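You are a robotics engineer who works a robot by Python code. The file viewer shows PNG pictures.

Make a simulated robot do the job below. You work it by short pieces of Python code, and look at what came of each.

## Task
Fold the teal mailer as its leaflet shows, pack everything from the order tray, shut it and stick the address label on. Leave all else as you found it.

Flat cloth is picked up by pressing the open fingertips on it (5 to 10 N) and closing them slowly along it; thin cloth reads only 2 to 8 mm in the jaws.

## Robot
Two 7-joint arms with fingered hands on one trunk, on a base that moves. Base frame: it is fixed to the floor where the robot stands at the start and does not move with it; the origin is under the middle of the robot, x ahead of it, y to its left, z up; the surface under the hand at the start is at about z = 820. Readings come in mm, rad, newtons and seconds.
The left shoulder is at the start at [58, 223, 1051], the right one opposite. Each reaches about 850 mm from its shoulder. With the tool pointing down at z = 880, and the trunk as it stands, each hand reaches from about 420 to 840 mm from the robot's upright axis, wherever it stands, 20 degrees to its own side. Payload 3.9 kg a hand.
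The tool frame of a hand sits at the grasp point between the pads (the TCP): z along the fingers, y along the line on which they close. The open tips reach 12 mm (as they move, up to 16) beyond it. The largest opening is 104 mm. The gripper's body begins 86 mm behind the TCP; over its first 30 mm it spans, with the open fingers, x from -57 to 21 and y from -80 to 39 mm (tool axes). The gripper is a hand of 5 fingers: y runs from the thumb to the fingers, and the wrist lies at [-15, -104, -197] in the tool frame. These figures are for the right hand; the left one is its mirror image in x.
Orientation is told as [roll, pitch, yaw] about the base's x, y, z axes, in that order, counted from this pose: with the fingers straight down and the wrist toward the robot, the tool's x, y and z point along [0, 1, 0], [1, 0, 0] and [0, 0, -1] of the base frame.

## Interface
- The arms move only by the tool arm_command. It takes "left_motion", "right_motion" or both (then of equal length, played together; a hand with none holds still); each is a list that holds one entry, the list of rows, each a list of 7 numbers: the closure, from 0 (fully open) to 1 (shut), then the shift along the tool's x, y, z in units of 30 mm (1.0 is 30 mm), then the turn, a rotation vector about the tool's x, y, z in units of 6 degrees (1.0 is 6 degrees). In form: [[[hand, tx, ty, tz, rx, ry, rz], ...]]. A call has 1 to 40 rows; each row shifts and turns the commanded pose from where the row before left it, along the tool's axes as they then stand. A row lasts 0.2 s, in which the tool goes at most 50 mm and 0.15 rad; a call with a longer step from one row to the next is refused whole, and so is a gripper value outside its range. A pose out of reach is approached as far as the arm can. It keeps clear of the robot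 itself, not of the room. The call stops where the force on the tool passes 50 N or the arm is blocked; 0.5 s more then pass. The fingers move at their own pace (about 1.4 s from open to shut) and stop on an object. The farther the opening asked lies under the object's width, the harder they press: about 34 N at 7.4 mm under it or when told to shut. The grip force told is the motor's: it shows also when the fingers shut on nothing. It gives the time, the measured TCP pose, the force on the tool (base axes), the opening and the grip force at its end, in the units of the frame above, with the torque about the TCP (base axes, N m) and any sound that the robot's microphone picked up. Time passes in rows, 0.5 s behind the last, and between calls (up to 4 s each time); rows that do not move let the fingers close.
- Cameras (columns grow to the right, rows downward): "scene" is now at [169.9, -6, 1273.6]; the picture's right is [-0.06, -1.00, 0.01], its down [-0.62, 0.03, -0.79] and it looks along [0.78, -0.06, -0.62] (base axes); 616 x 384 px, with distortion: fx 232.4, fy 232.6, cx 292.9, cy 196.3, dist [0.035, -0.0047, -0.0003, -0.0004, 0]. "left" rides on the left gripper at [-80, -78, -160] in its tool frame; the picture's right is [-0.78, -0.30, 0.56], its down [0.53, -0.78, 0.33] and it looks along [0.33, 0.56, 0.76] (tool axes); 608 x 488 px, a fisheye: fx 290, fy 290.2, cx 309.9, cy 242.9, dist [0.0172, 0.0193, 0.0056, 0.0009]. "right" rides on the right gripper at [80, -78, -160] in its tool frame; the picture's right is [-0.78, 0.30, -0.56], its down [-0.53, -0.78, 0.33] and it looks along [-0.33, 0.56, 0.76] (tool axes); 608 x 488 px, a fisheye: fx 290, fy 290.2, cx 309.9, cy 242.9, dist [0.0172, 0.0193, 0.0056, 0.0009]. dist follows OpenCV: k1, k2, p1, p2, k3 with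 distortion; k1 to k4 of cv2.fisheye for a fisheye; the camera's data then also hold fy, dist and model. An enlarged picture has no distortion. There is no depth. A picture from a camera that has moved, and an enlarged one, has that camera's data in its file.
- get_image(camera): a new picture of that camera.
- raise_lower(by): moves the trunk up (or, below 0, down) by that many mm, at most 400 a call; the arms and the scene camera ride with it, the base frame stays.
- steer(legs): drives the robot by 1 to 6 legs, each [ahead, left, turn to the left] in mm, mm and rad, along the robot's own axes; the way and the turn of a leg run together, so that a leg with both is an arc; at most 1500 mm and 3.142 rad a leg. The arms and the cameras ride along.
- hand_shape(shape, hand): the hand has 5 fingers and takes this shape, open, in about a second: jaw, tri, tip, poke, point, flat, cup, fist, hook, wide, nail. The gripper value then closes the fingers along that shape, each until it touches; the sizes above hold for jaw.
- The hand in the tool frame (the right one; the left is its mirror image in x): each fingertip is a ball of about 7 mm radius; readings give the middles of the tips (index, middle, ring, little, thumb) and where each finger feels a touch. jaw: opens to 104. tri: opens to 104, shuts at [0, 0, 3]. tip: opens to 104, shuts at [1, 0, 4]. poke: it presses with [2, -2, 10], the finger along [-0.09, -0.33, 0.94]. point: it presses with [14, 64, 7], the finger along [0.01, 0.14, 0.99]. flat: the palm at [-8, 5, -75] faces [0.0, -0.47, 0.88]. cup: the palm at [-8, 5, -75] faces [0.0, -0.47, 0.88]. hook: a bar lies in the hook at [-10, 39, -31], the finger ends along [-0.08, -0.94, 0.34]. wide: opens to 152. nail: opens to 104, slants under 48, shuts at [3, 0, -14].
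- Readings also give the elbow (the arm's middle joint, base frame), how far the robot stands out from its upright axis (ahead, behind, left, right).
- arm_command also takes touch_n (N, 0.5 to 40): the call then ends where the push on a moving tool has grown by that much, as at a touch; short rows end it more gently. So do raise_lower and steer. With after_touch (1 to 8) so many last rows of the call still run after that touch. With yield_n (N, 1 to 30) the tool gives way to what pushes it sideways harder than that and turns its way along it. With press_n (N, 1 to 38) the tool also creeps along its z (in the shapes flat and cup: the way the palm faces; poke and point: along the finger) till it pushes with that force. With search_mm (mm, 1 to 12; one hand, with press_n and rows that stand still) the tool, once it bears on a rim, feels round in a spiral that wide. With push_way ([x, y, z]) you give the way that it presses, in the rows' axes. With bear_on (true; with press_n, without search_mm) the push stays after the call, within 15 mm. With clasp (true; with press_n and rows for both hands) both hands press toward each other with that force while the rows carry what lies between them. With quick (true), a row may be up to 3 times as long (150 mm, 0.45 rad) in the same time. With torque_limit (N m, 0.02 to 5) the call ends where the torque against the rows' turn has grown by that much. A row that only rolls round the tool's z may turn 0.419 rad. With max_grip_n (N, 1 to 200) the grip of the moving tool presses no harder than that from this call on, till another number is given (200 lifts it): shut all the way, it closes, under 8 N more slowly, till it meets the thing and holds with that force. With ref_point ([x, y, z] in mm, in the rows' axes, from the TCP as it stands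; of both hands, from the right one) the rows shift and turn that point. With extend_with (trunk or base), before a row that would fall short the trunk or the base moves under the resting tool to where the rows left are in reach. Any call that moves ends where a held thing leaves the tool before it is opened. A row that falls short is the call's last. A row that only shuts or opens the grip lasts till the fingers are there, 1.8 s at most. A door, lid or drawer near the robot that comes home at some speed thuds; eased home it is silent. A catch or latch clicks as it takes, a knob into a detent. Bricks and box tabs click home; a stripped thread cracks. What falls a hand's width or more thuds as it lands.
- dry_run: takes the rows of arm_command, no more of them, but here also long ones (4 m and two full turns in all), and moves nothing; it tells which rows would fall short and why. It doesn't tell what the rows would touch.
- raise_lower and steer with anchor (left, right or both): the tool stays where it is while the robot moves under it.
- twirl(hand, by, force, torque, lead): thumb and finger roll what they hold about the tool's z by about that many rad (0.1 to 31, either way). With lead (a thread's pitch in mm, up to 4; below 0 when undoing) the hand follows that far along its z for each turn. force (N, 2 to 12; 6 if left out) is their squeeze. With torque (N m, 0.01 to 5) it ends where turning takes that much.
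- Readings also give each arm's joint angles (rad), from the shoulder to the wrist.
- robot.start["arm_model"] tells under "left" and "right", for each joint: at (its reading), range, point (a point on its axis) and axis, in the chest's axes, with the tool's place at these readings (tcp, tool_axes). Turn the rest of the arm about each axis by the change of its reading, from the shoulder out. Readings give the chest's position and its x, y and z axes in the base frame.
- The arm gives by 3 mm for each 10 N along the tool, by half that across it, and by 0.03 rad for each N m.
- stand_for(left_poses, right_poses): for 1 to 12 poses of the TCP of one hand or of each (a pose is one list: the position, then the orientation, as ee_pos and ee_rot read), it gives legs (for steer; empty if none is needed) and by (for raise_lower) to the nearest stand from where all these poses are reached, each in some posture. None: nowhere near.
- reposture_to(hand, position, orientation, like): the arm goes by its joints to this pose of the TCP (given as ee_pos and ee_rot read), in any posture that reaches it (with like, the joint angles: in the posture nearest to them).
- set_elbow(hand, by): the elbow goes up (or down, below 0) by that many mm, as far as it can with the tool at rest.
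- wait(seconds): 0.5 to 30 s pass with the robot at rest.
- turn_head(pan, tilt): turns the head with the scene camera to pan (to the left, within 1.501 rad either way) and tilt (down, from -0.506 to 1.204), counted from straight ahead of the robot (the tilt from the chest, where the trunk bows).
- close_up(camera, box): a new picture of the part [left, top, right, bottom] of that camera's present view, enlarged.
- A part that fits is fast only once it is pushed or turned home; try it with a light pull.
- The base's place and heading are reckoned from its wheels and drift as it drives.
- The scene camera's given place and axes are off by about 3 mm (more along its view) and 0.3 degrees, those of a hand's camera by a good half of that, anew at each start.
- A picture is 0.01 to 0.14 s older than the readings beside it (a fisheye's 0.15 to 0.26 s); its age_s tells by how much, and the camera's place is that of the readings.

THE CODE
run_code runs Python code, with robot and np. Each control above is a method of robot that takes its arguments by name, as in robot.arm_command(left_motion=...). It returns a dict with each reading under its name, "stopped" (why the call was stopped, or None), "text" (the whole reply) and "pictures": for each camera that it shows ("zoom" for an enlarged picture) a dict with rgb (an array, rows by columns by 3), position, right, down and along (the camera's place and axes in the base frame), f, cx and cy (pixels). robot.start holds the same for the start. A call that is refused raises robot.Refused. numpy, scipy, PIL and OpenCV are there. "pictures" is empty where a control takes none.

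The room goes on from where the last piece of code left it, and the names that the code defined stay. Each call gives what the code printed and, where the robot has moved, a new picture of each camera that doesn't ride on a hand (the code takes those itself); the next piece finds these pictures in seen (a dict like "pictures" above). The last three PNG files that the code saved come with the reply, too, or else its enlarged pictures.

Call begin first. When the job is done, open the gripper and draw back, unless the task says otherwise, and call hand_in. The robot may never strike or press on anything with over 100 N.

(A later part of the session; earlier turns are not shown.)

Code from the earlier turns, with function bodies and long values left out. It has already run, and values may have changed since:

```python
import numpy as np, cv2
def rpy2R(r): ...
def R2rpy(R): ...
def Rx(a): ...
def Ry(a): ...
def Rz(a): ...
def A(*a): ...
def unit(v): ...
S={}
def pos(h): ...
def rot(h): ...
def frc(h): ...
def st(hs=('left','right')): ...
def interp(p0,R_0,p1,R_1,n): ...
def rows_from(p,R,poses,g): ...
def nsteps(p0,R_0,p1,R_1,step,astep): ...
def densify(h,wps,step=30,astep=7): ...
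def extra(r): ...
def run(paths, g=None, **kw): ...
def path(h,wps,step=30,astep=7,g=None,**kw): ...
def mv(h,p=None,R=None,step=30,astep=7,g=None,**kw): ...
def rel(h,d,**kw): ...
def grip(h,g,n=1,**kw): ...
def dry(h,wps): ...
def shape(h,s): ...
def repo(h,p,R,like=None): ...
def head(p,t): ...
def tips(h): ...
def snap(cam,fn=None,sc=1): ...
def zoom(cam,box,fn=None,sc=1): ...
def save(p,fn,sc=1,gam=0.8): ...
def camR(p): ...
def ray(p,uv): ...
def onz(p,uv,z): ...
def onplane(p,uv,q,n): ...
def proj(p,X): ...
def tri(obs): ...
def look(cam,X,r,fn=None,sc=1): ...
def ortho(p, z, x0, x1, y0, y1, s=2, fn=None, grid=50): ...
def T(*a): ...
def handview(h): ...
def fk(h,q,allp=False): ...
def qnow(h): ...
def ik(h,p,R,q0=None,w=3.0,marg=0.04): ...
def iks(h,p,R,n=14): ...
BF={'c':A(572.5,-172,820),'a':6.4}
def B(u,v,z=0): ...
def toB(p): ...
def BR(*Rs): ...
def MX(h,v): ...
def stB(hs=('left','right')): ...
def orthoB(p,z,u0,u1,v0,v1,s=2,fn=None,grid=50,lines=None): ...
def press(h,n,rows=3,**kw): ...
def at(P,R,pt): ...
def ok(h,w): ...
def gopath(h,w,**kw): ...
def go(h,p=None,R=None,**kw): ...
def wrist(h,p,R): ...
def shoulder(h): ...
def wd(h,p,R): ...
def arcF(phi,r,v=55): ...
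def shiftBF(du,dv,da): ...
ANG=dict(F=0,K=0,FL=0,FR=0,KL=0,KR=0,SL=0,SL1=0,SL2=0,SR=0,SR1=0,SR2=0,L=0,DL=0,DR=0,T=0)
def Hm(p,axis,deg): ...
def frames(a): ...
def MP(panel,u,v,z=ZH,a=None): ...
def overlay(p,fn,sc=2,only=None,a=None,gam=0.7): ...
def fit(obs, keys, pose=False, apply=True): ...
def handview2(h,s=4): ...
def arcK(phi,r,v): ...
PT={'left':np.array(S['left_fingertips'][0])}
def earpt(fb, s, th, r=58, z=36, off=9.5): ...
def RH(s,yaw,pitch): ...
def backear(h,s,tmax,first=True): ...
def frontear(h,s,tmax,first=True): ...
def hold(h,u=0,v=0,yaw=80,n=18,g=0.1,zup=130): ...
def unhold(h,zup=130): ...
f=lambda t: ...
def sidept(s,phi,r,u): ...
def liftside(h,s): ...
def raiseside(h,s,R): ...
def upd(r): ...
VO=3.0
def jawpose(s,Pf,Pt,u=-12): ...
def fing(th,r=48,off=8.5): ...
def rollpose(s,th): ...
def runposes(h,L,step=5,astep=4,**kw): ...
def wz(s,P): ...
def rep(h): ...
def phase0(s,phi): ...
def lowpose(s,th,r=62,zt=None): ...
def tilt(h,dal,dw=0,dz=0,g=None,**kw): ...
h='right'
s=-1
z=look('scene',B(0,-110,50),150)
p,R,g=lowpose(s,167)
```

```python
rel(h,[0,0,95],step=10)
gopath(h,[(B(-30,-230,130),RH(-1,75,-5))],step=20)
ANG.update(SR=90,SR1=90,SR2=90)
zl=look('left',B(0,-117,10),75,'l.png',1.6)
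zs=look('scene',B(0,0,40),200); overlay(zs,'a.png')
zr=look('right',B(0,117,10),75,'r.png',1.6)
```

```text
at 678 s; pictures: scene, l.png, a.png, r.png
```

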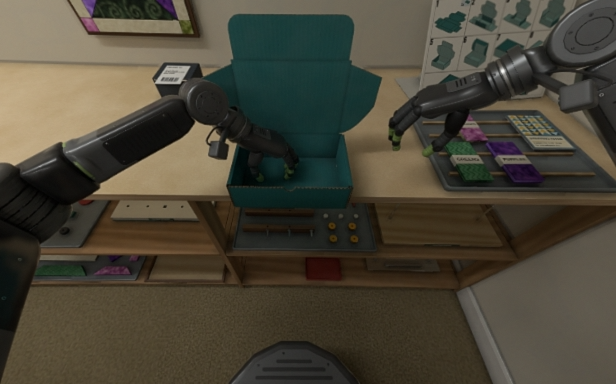

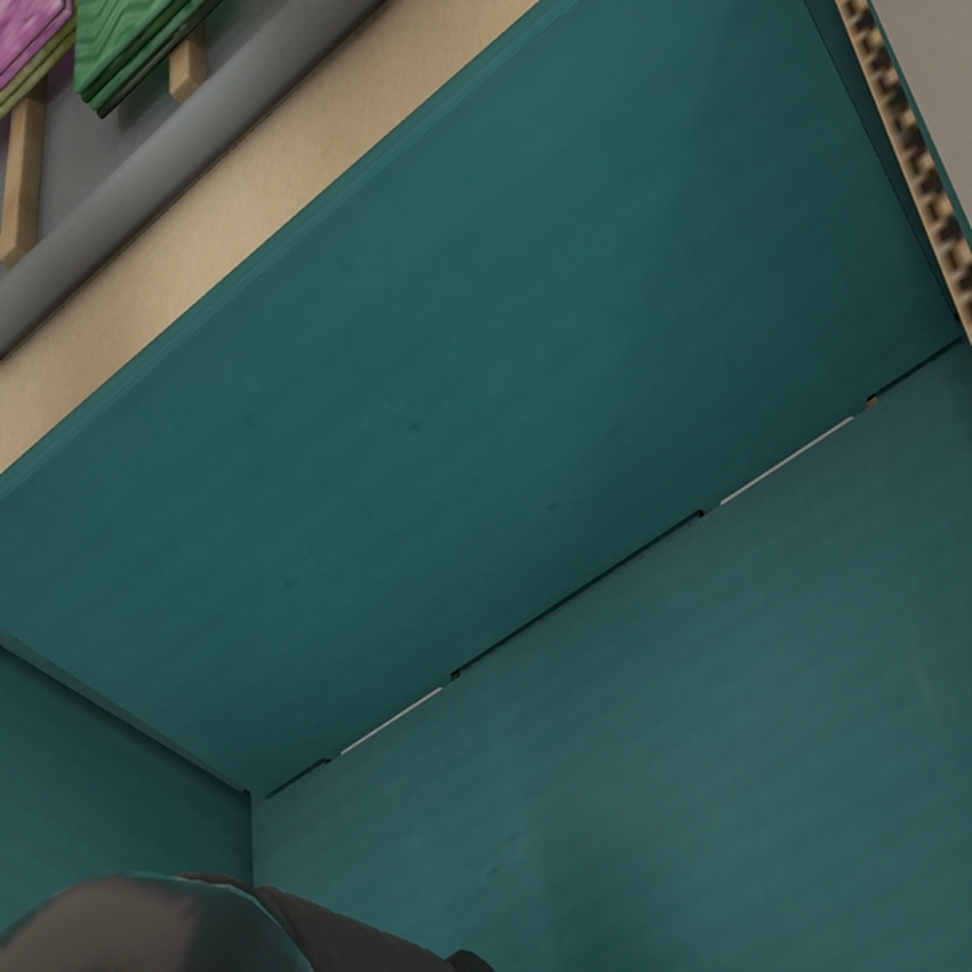

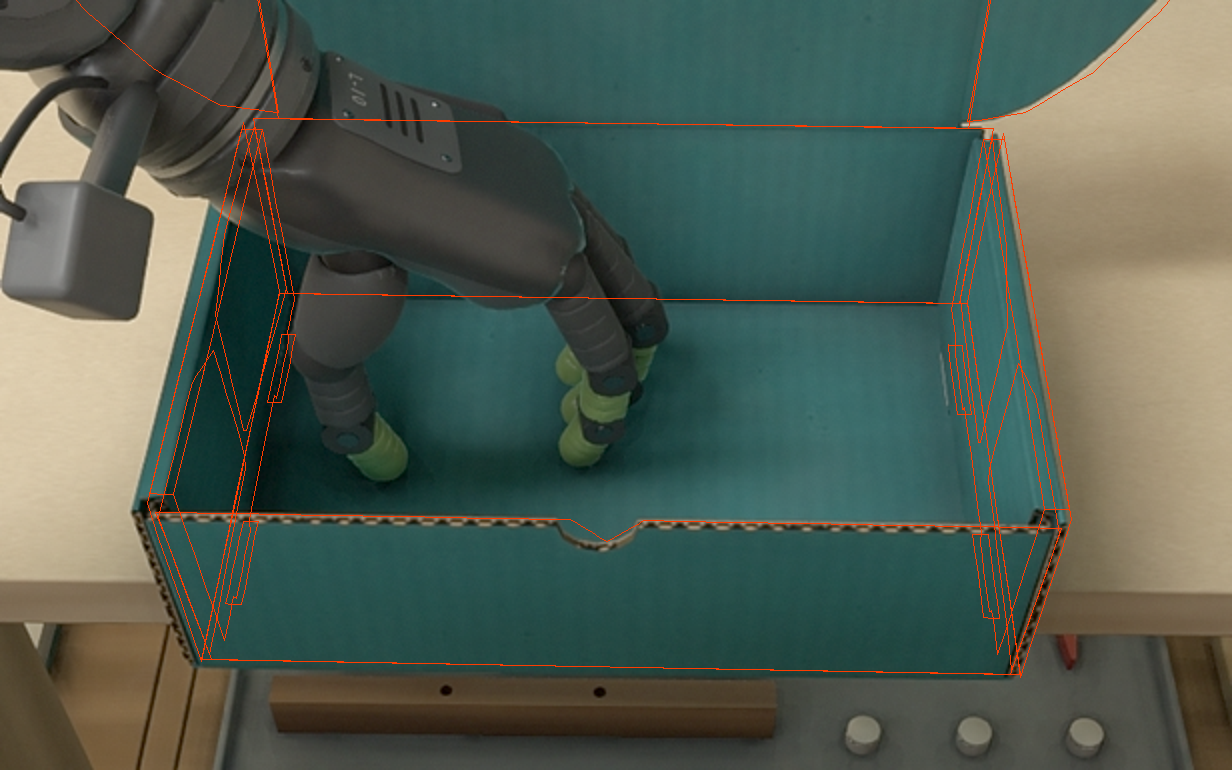

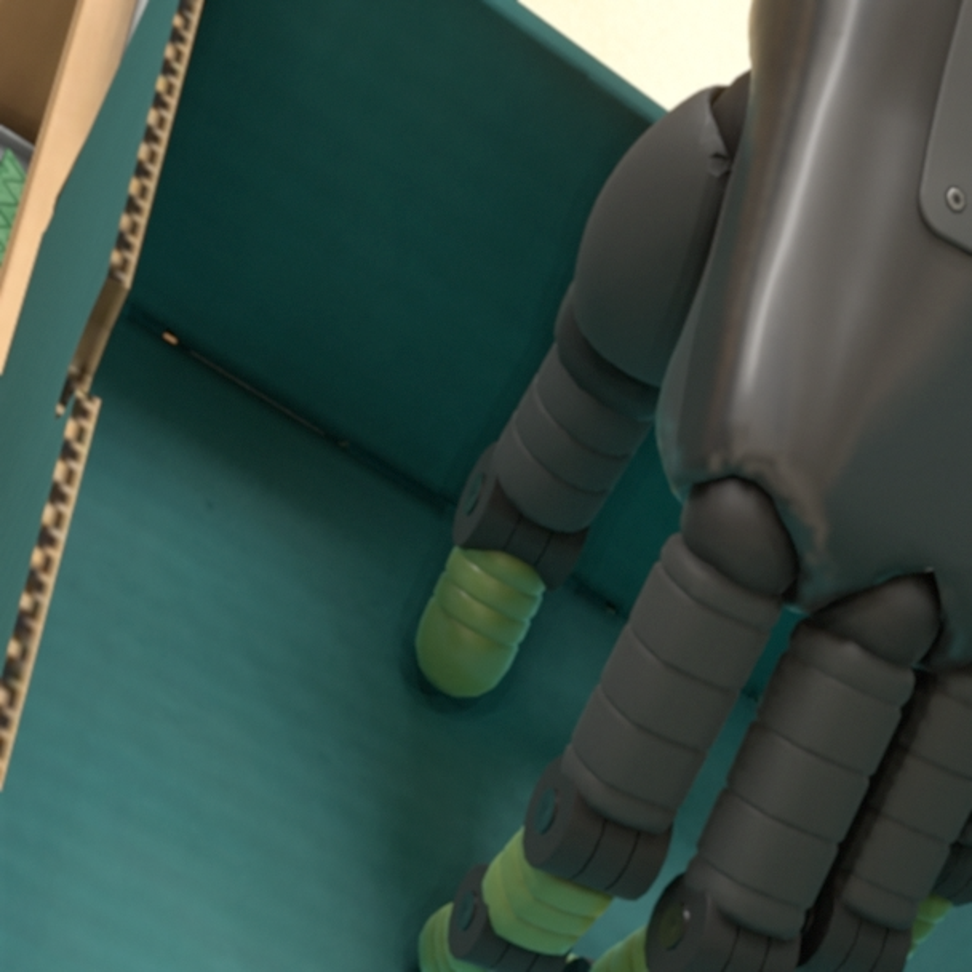

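```python
shiftBF(-1,2.5,0)
grip(h,0.7,2); ft=np.array(S['right_fingertips'][1]); R=RH(-1,90,0)
gopath(h,[at(B(5,VO-126.5+6,115),R,ft),at(B(5,VO-126.5+6,92),R,ft)],step=10)
r=gopath(h,[at(B(5,VO-126.5+6,76),R,ft)],step=2,touch_n=3); rep(h)
press(h,12,rows=8); print(S['right_mean force'],wz(-1,tips(h)),S.get('right_touch'))
zl=look('left',B(0,-117,30),90,'l0.png',1.3)
rel(h,[0,0,30],step=6)
zl=look('left',B(0,-117,10),75,'l.png',1.6)
```

```text
BF {'c': array([ 497.6 , -166.62,  820.  ]), 'a': np.float64(-1.139912073374651)}
  >> stopped in row 6 (right hand): the force on the tool changed by as much as was asked; the commanded pose now lies on the row's line, as far along as the tool got
F [-0.28, 0.39, 0.05] w 30.1 g 0.0 tips [[5.3, -6.6, 87.3], [-4.6, 39.4, 88.2]] touch None
[1.03, 0.14, 10.66] [[-11.3  -5.9  86.9]
 [  5.2  -6.8  87.1]
 [ 21.7  -6.9  91.2]
 [ 37.1  -9.6 103. ]
 [ -4.9  39.3  87.4]] [[9.7, 22.7, 12.6], None, None, None, None]
at 688 s; pictures: scene, l0.png, l.png
```

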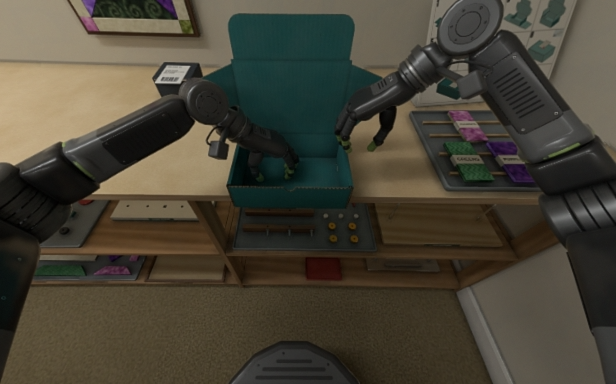

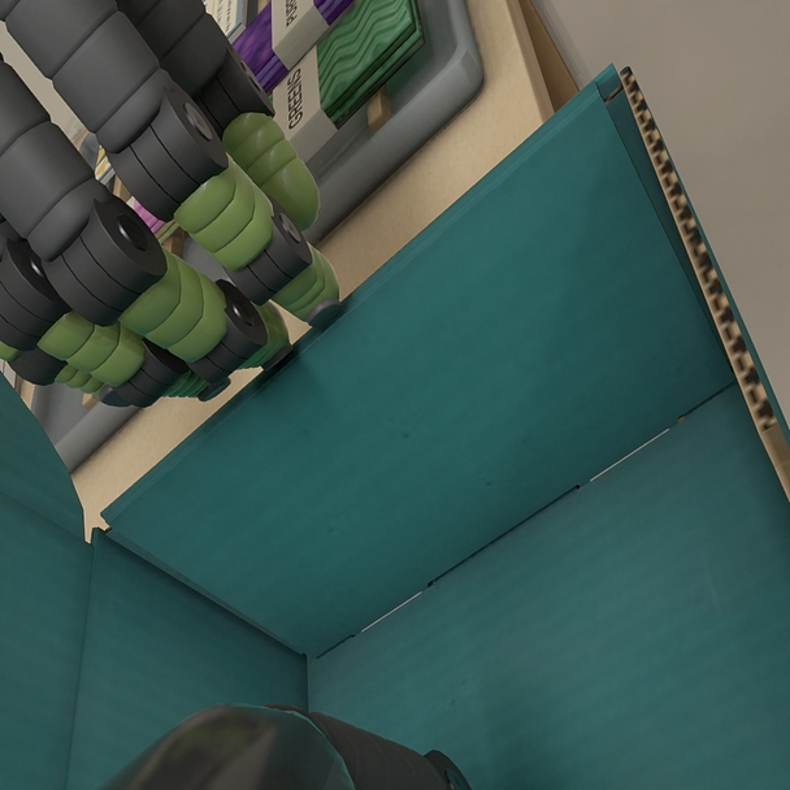

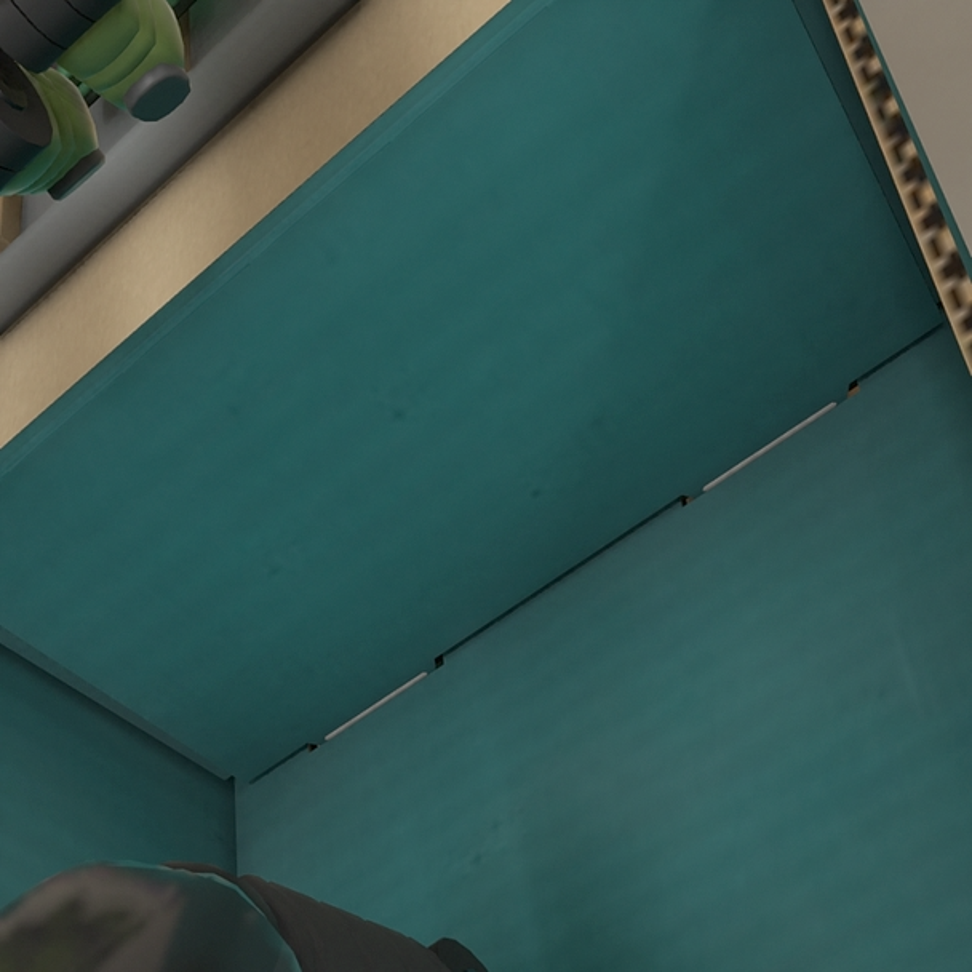

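```python
gopath(h,[at(B(5,VO-126.5+6,92),R,ft)],step=10)
r=gopath(h,[at(B(5,VO-126.5+6,76),R,ft)],step=2,touch_n=3)
press(h,15,rows=8); print(S['right_mean force'],wz(-1,tips(h))[:2],S.get('right_touch'))
zl0=look('left',B(-44,-117,5),30)
press(h,2,rows=6)
rel(h,[0,0,6],step=1.5); rel(h,[0,0,30],step=6)
zl1=look('left',B(-44,-117,5),30)
save(np.hstack([zl0['rgb'],zl1['rgb']]),'l.png',1.2,gam=0.6)
```

```text
>> stopped in row 6 (right hand): the force on the tool changed by as much as was asked; the commanded pose now lies on the row's line, as far along as the tool got
[-0.44, -0.14, 13.02] [[-10.2  -6.5  85.9]
 [  6.   -7.3  86.3]] [[9.5, 23.5, 12.0], None, None, None, None]
at 696 s; pictures: scene, l.png
```

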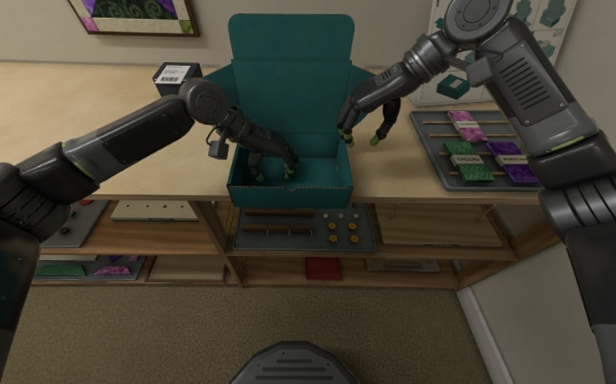

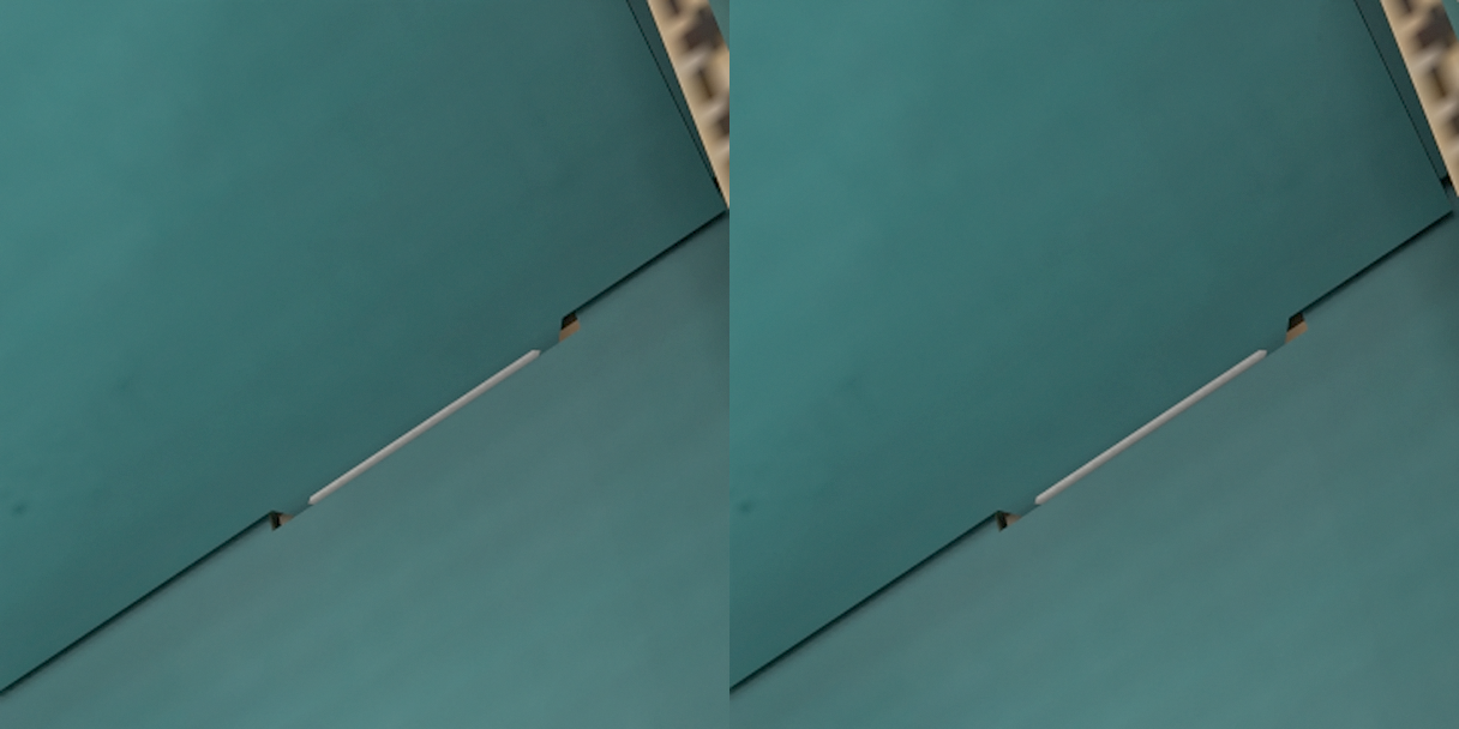

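```python
def flappt(s,th,r=55,z=146,off=9.5,hu=86):
    t=np.radians(th); d=A(-np.sin(t),s*np.cos(t),0); n=A(np.cos(t),s*np.sin(t),0)
    return B(*(A(hu,VO+s*114.5,z)+r*d+off*n))
h='right'; s=-1
gopath(h,[(B(-10,-260,150),RH(s,72,-18))],step=20)
shape(h,'point'); pt=PT[h]
def flapf(s,t,**k): return at(flappt(s,t,**k),RH(s,70-12*min(1,t/90),-18),PT['left' if s>0 else 'right'])
pre=[at(B(106,s*225,146),RH(s,70,-18),pt),at(B(106,VO+s*170,146),RH(s,70,-18),pt)]
print([wd(h,*x) for x in pre])
gopath(h,pre[:1],step=15); r=gopath(h,pre[1:],step=6,touch_n=3); assert not r['stopped']
for ts in ((0,15,30),(45,60)):
    gopath(h,[flapf(s,t) for t in ts],step=5); grip(h,0,2); print(S[h+'_mean force'],S.get(h+'_touch'))
ANG.update(K=88,L=10,DR=48)
pl=snap('left'); overlay(pl,'l.png')
z=look('scene',B(30,-40,130),300); overlay(z,'a.png')
```

```text
[576, 558]
[1.55, -1.41, -0.13] [[19.8, 56.5, -19.2], None, None, None, None]
[2.53, -2.31, -0.47] [[18.7, 65.6, 4.3], None, None, None, None]
at 711 s; pictures: scene, l.png, a.png
```

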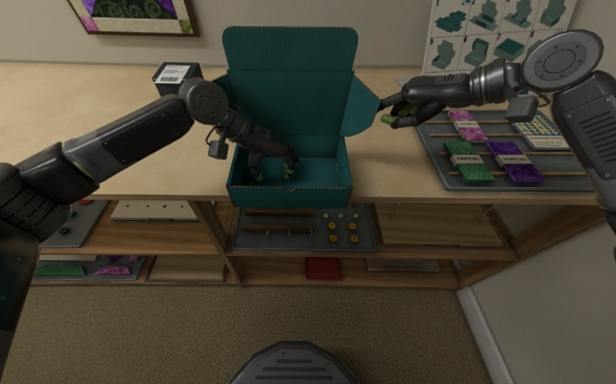

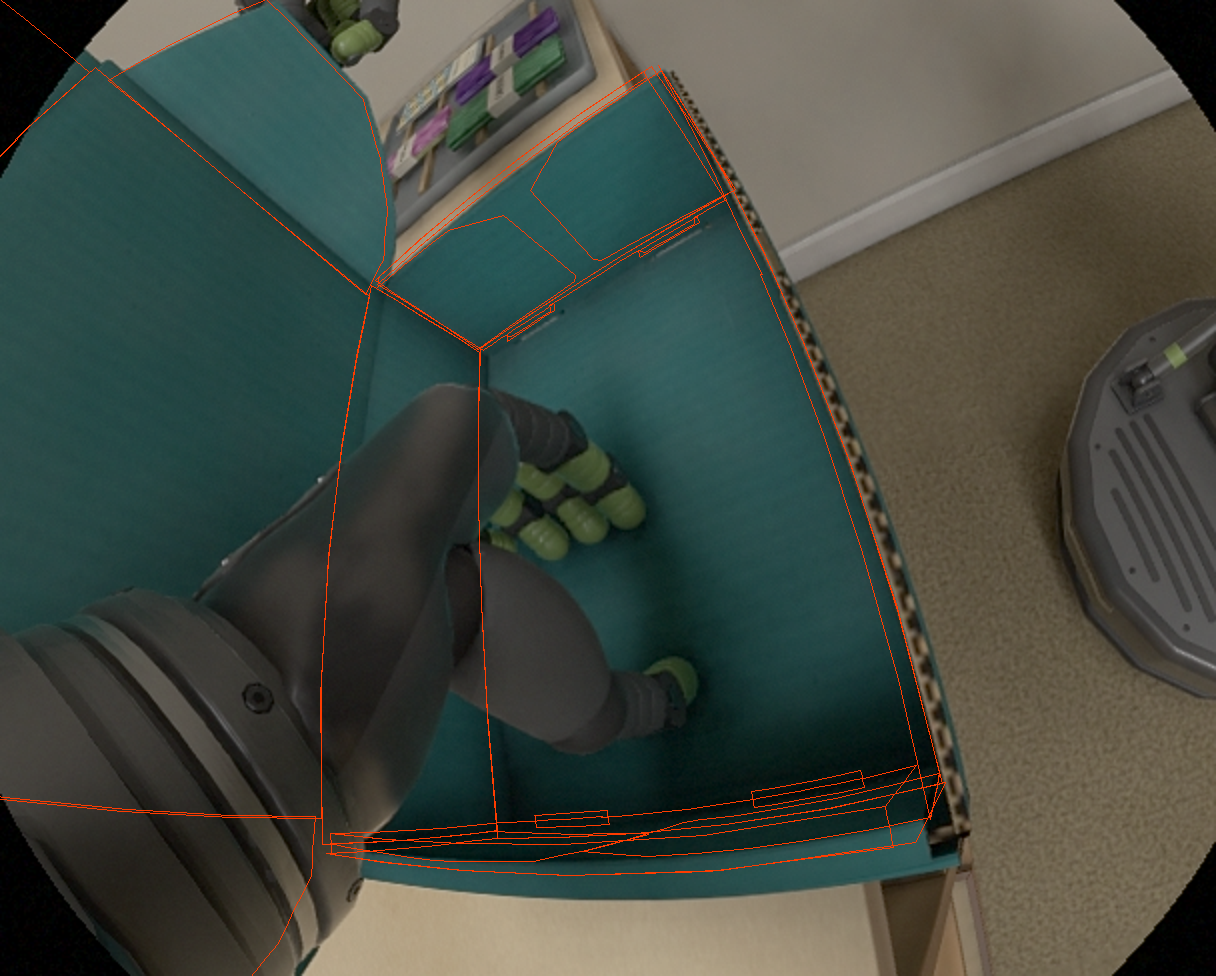

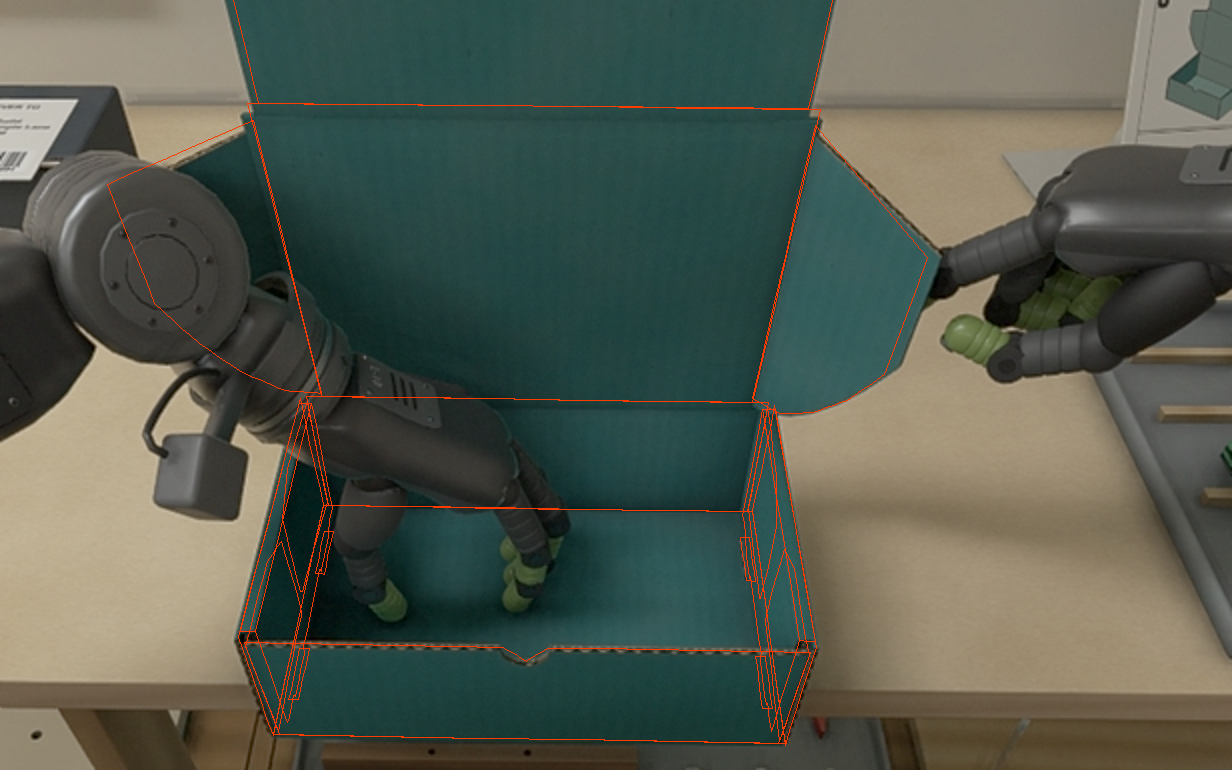

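```python
gopath(h,[flapf(s,t,hu=80) for t in (72,82,90)],step=5); grip(h,0,2); print(S[h+'_mean force'],S.get(h+'_touch'))
ANG.update(K=89,L=6,DR=88)
z=look('scene',B(30,-40,130),300); overlay(z,'a0.png')
gopath(h,[flapf(s,t,hu=82) for t in (70,50,35)]+[at(B(30,-260,150),RH(s,66,-18),pt)],step=6)
ANG.update(L=4,DR=55)
pl=snap('left'); overlay(pl,'l.png')
z=look('scene',B(30,-40,130),300); overlay(z,'a.png')
```

```text
[0.98, -2.06, 0.52] [[18.7, 68.2, 4.6], None, None, None, None]
at 720 s; pictures: scene, a0.png, l.png, a.png
```

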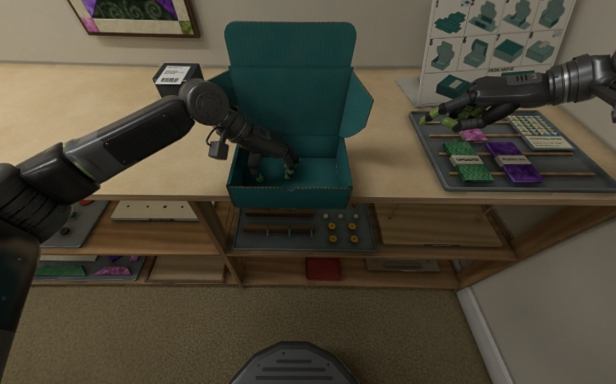

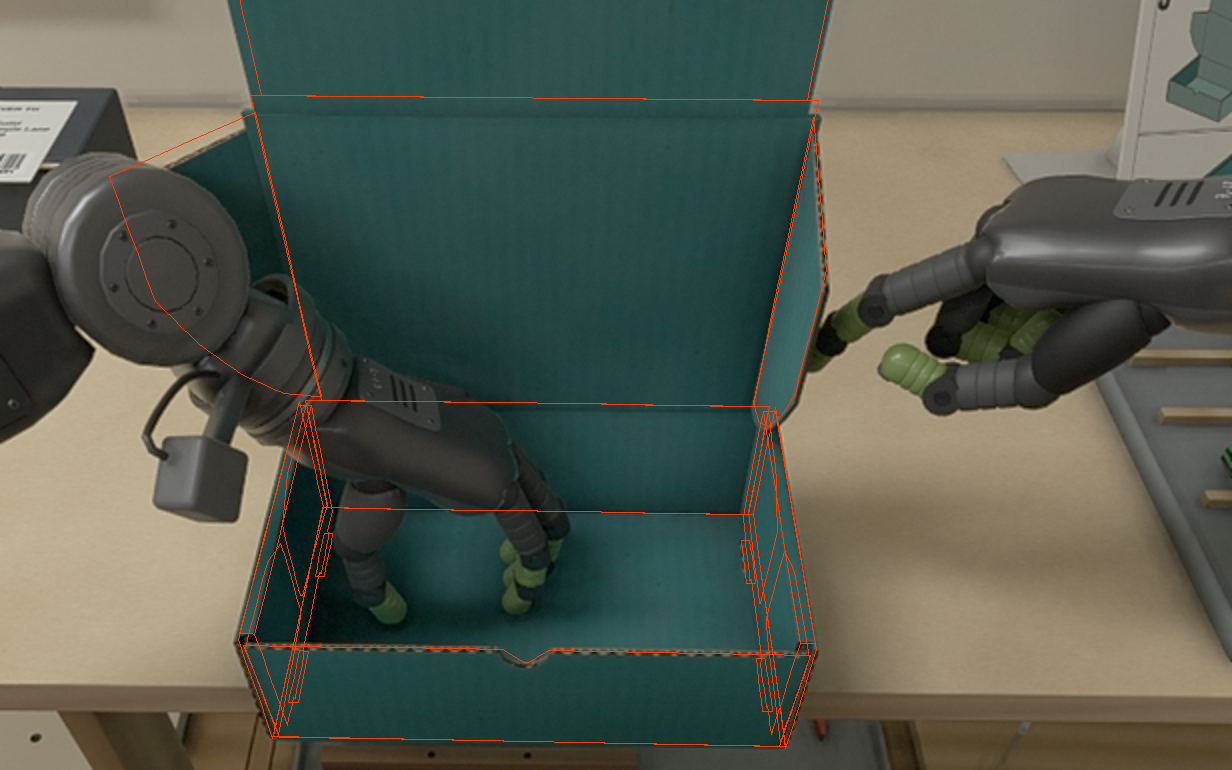

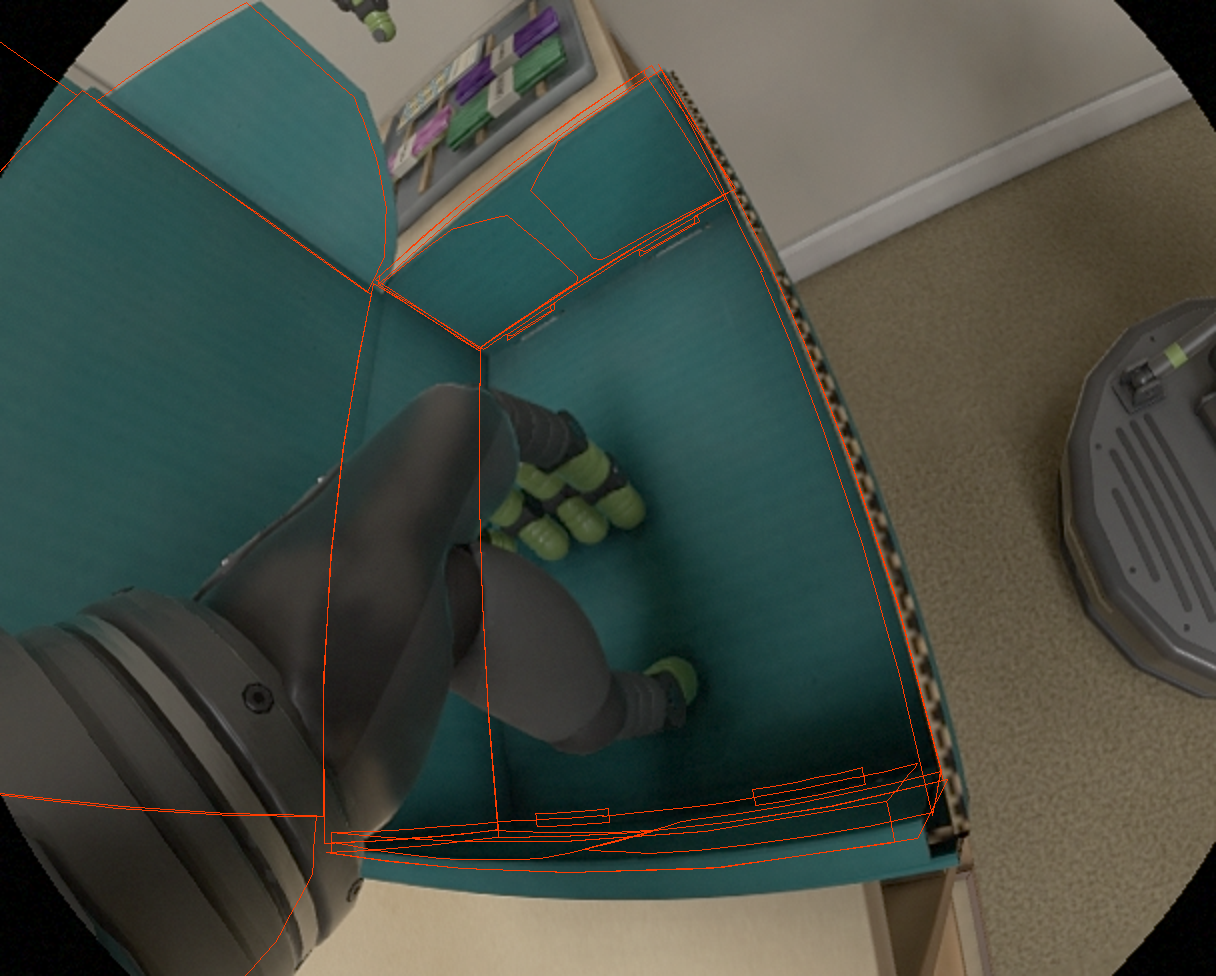

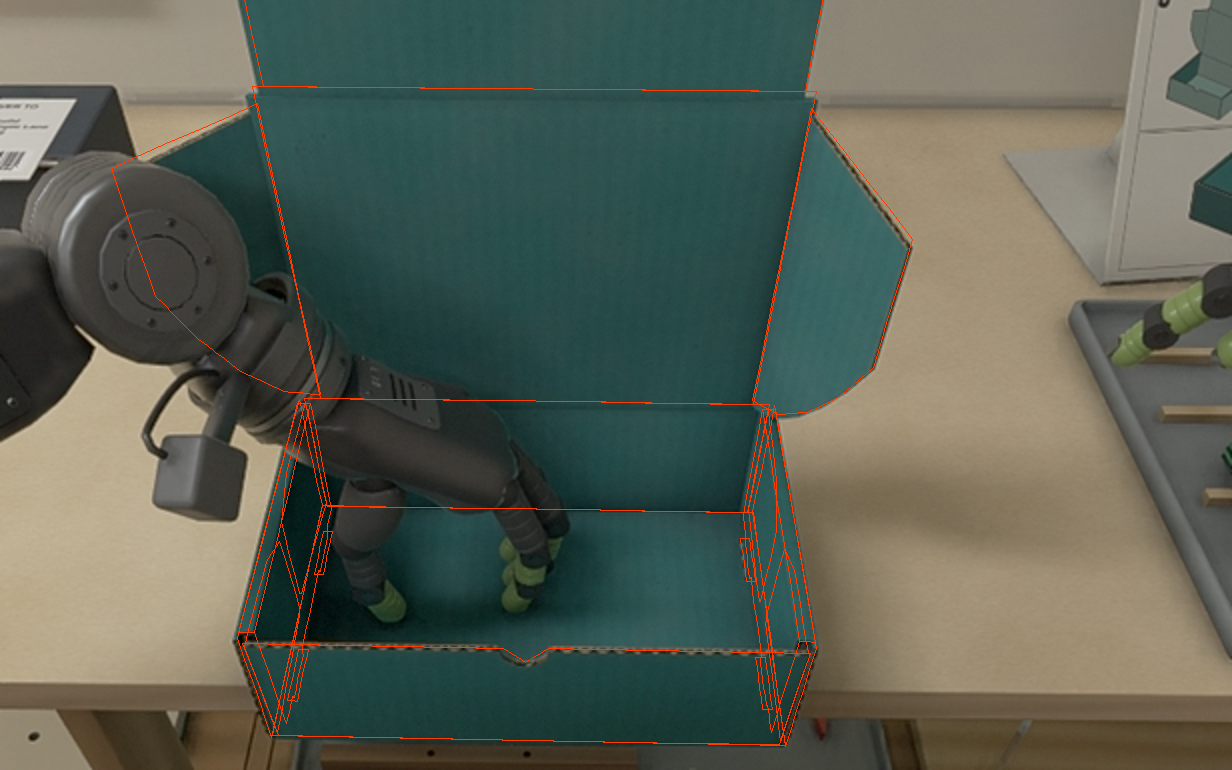

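```python
ANG.update(K=89,L=5.5)
rel('left',[0,0,15],step=5); go('left',B(-20,50,130),step=20)
gopath('left',[(B(-40,200,150),RH(1,70,0)),(B(-10,270,150),RH(1,72,-18))],step=20)
gopath('right',[(B(-50,-250,150),RH(-1,60,0))],step=20); shape('right','jaw'); grip('right',0.3)
go('right',B(-25,-100,135),RH(-1,55,0),step=20)
hold('right',-5,-20,yaw=55,n=22,g=0.3,zup=125)
h='left'; s=1; shape(h,'point'); pt=PT[h]
pre=[at(B(104,s*235,146),RH(s,70,-18),pt),at(B(104,VO+s*170,146),RH(s,70,-18),pt)]
print([wd(h,*x) for x in pre])
gopath(h,pre[:1],step=15); r=gopath(h,pre[1:],step=6,touch_n=3); assert not r['stopped']
for ts in ((0,15,30),(45,60)):
    gopath(h,[flapf(s,t,hu=83) for t in ts],step=5); grip(h,0,2); print(S[h+'_mean force'],S.get(h+'_touch'))
gopath(h,[flapf(s,t,hu=78) for t in (72,82,88)],step=5); grip(h,0,2); print(S[h+'_mean force'],S.get(h+'_touch'))
ANG.update(L=9,DL=88)
z=look('scene',B(30,0,130),300); overlay(z,'a0.png')
gopath(h,[flapf(s,t,hu=82) for t in (70,50,35)]+[at(B(20,s*260,150),RH(s,66,-18),pt)],step=6)
ANG.update(L=5.5,DL=55)
z=look('scene',B(30,0,150),330); overlay(z,'a.png')
pl=snap('left'); overlay(pl,'l.png')
```

```text
right tcpB [ -5.3 -17.9  13.5] FB [-1.8 -2.3 22.3] w 73.4 g 0.1 q [ 1.32  0.47 -1.08  1.72  1.12 -1.25  0.15] stop None
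[599, 576]
[0.75, -0.13, -0.63] [[-20.8, 58.5, -18.1], None, None, None, None]
[1.41, 4.06, -0.24] [[-18.2, 66.8, 6.4], None, None, None, None]
[0.21, 1.85, 0.1] [[-19.7, 69.6, 5.8], None, None, None, None]
at 760 s; pictures: scene, a0.png, a.png, l.png
```

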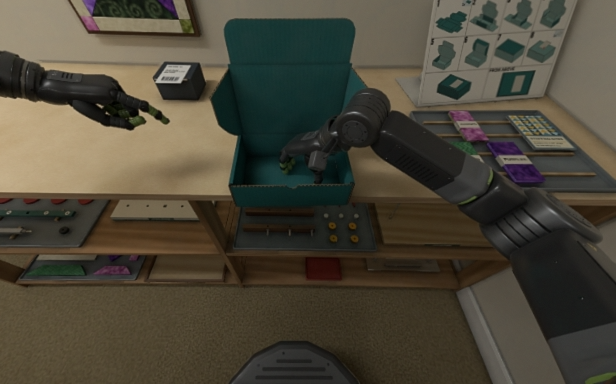

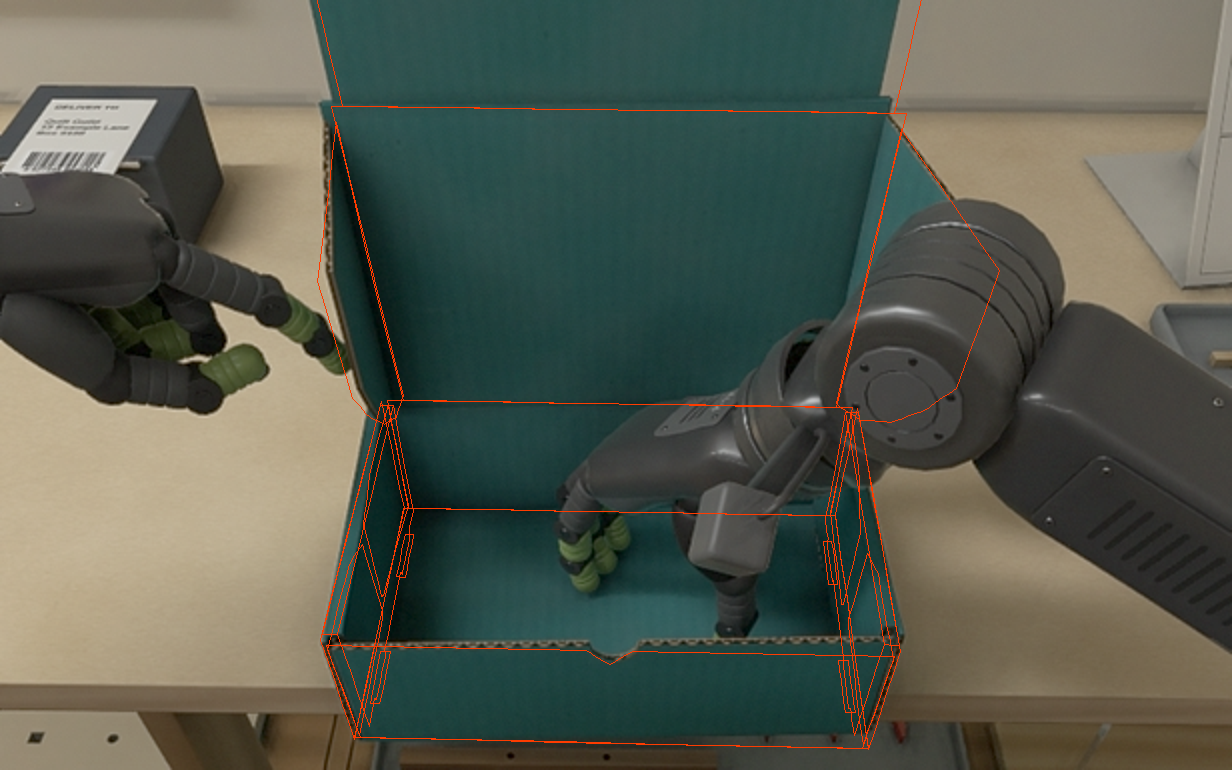

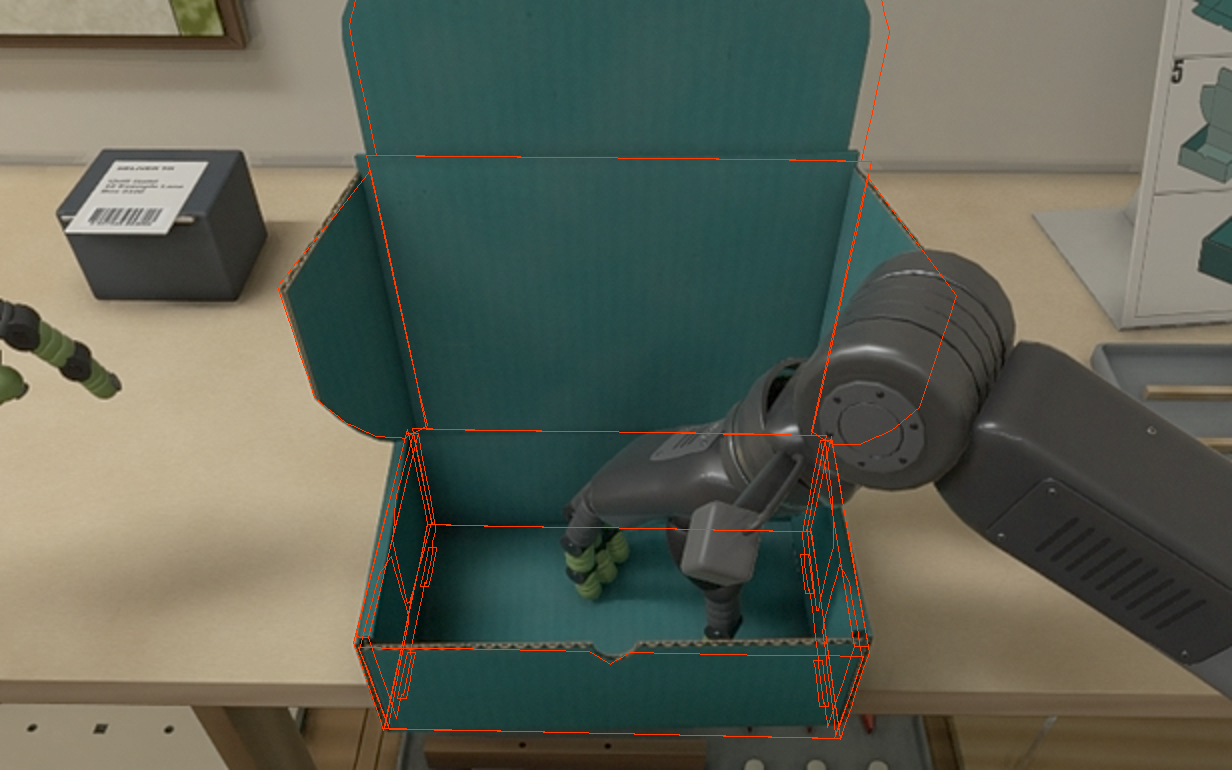

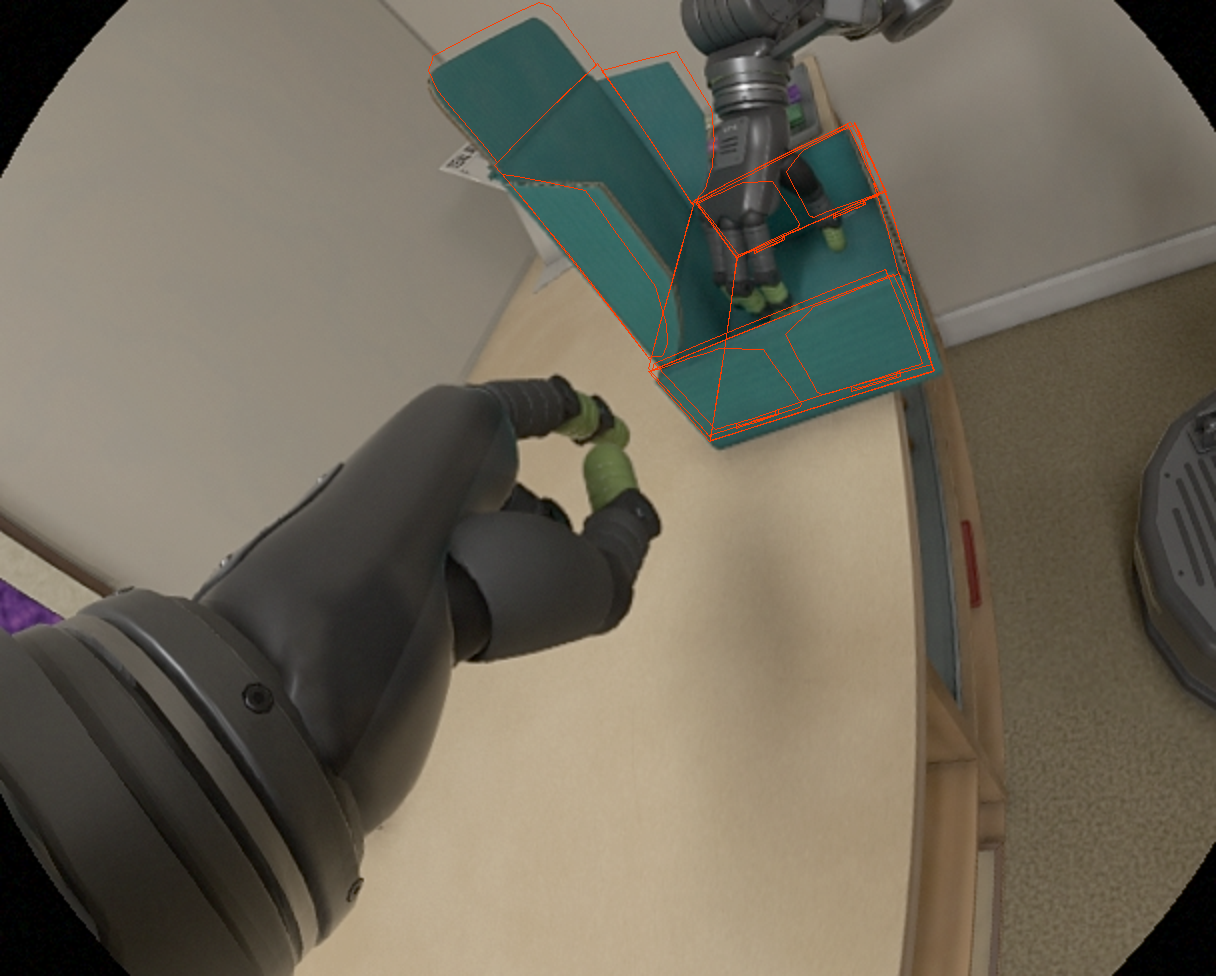

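```python
fit([(z,2,'F',(-158,123.5),(364,646)),(z,2,'F',(-158,-123.5),(866,640)),(z,2,'F',(-82.5,126.5),(386,731)),(z,2,'F',(-82.5,-126.5),(843,727)),(z,2,'L',(320,115),(357,156)),(z,2,'L',(320,-115),(857,152)),(z,2,'DL',(290,181.5),(283,291)),(pl,2,'DL',(290,181.5),(601,183)),(pl,2,'DR',(290,-181.5),(668,62)),(pl,2,'L',(320,115),(491,174)),(pl,2,'T',(385,-104),(537,19))],['F','L','DL','DR','T'],pose=True); print(BF)
overlay(pl,'l.png')
print(toB(MP('T',320,0)),toB(MP('T',391,0)))
def tuckpose(gam,al,v=60,r=56,yaw=10,lean=None):
    a={'T':gam} if lean is None else {'T':gam,'L':lean}
    R=BR(Ry(-al),Rz(-yaw)); P=MP('T',320+r,v+VO,a=a); return P-R@A(0,0,2),R
w=[(tuckpose(0,20)[0]+A(-15,0,45),tuckpose(0,20)[1]),tuckpose(0,20),tuckpose(30,35),tuckpose(60,50),tuckpose(88,65)]
for p,R in w: print(toB(p),toB(wrist('left',p,R)),toB(p+R@A(-80,-78,-160)),wd('left',p,R))
print(ok('left',[(B(-20,220,300),RH(1,40,-20))]+w))
print('right wrist',toB(wrist('right',pos('right'),rot('right'))),toB(pos('right')+rot('right')@A(80,-78,-160)))
```

```text
{'F': 88.2, 'L': 5.2, 'DL': 61.6, 'DR': 58.1, 'T': -3.8, 'du': 4.0, 'dv': 1.8, 'da': 2.5} res [-1.  0. -2. -0.  1. -0. -2. -3. -1. -1.  1. -1.  1.  2. -5. -3. -1. -4.  1. -6. -2. -2.]
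{'c': array([ 501.67, -164.93,  820.  ]), 'a': np.float64(1.3106795026702232)}
[ 71.89   0.   238.55] [ 71.31  -0.   309.54]
[ 52.06  63.34 341.27] [-109.11   96.17  492.25] [-87.9  -1.9 460.6] 475
[ 67.06  63.   296.27] [-94.11  95.83 447.25] [-72.9   -2.24 415.6 ] 464
[ 39.23  63.   286.48] [-155.53   95.83  390.6 ] [-126.85   -2.24  365.52] 388
[ 19.92  63.   264.17] [-195.15   95.83  314.34] [-160.95   -2.24  297.53] 328
[ 14.12  63.   237.2 ] [-206.61   95.83  230.  ] [-169.23   -2.24  222.61] 307
True
right wrist [ -62.65 -111.47  209.35] [-122.15  -33.17  171.97]
at 760 s; pictures: scene, l.png
```

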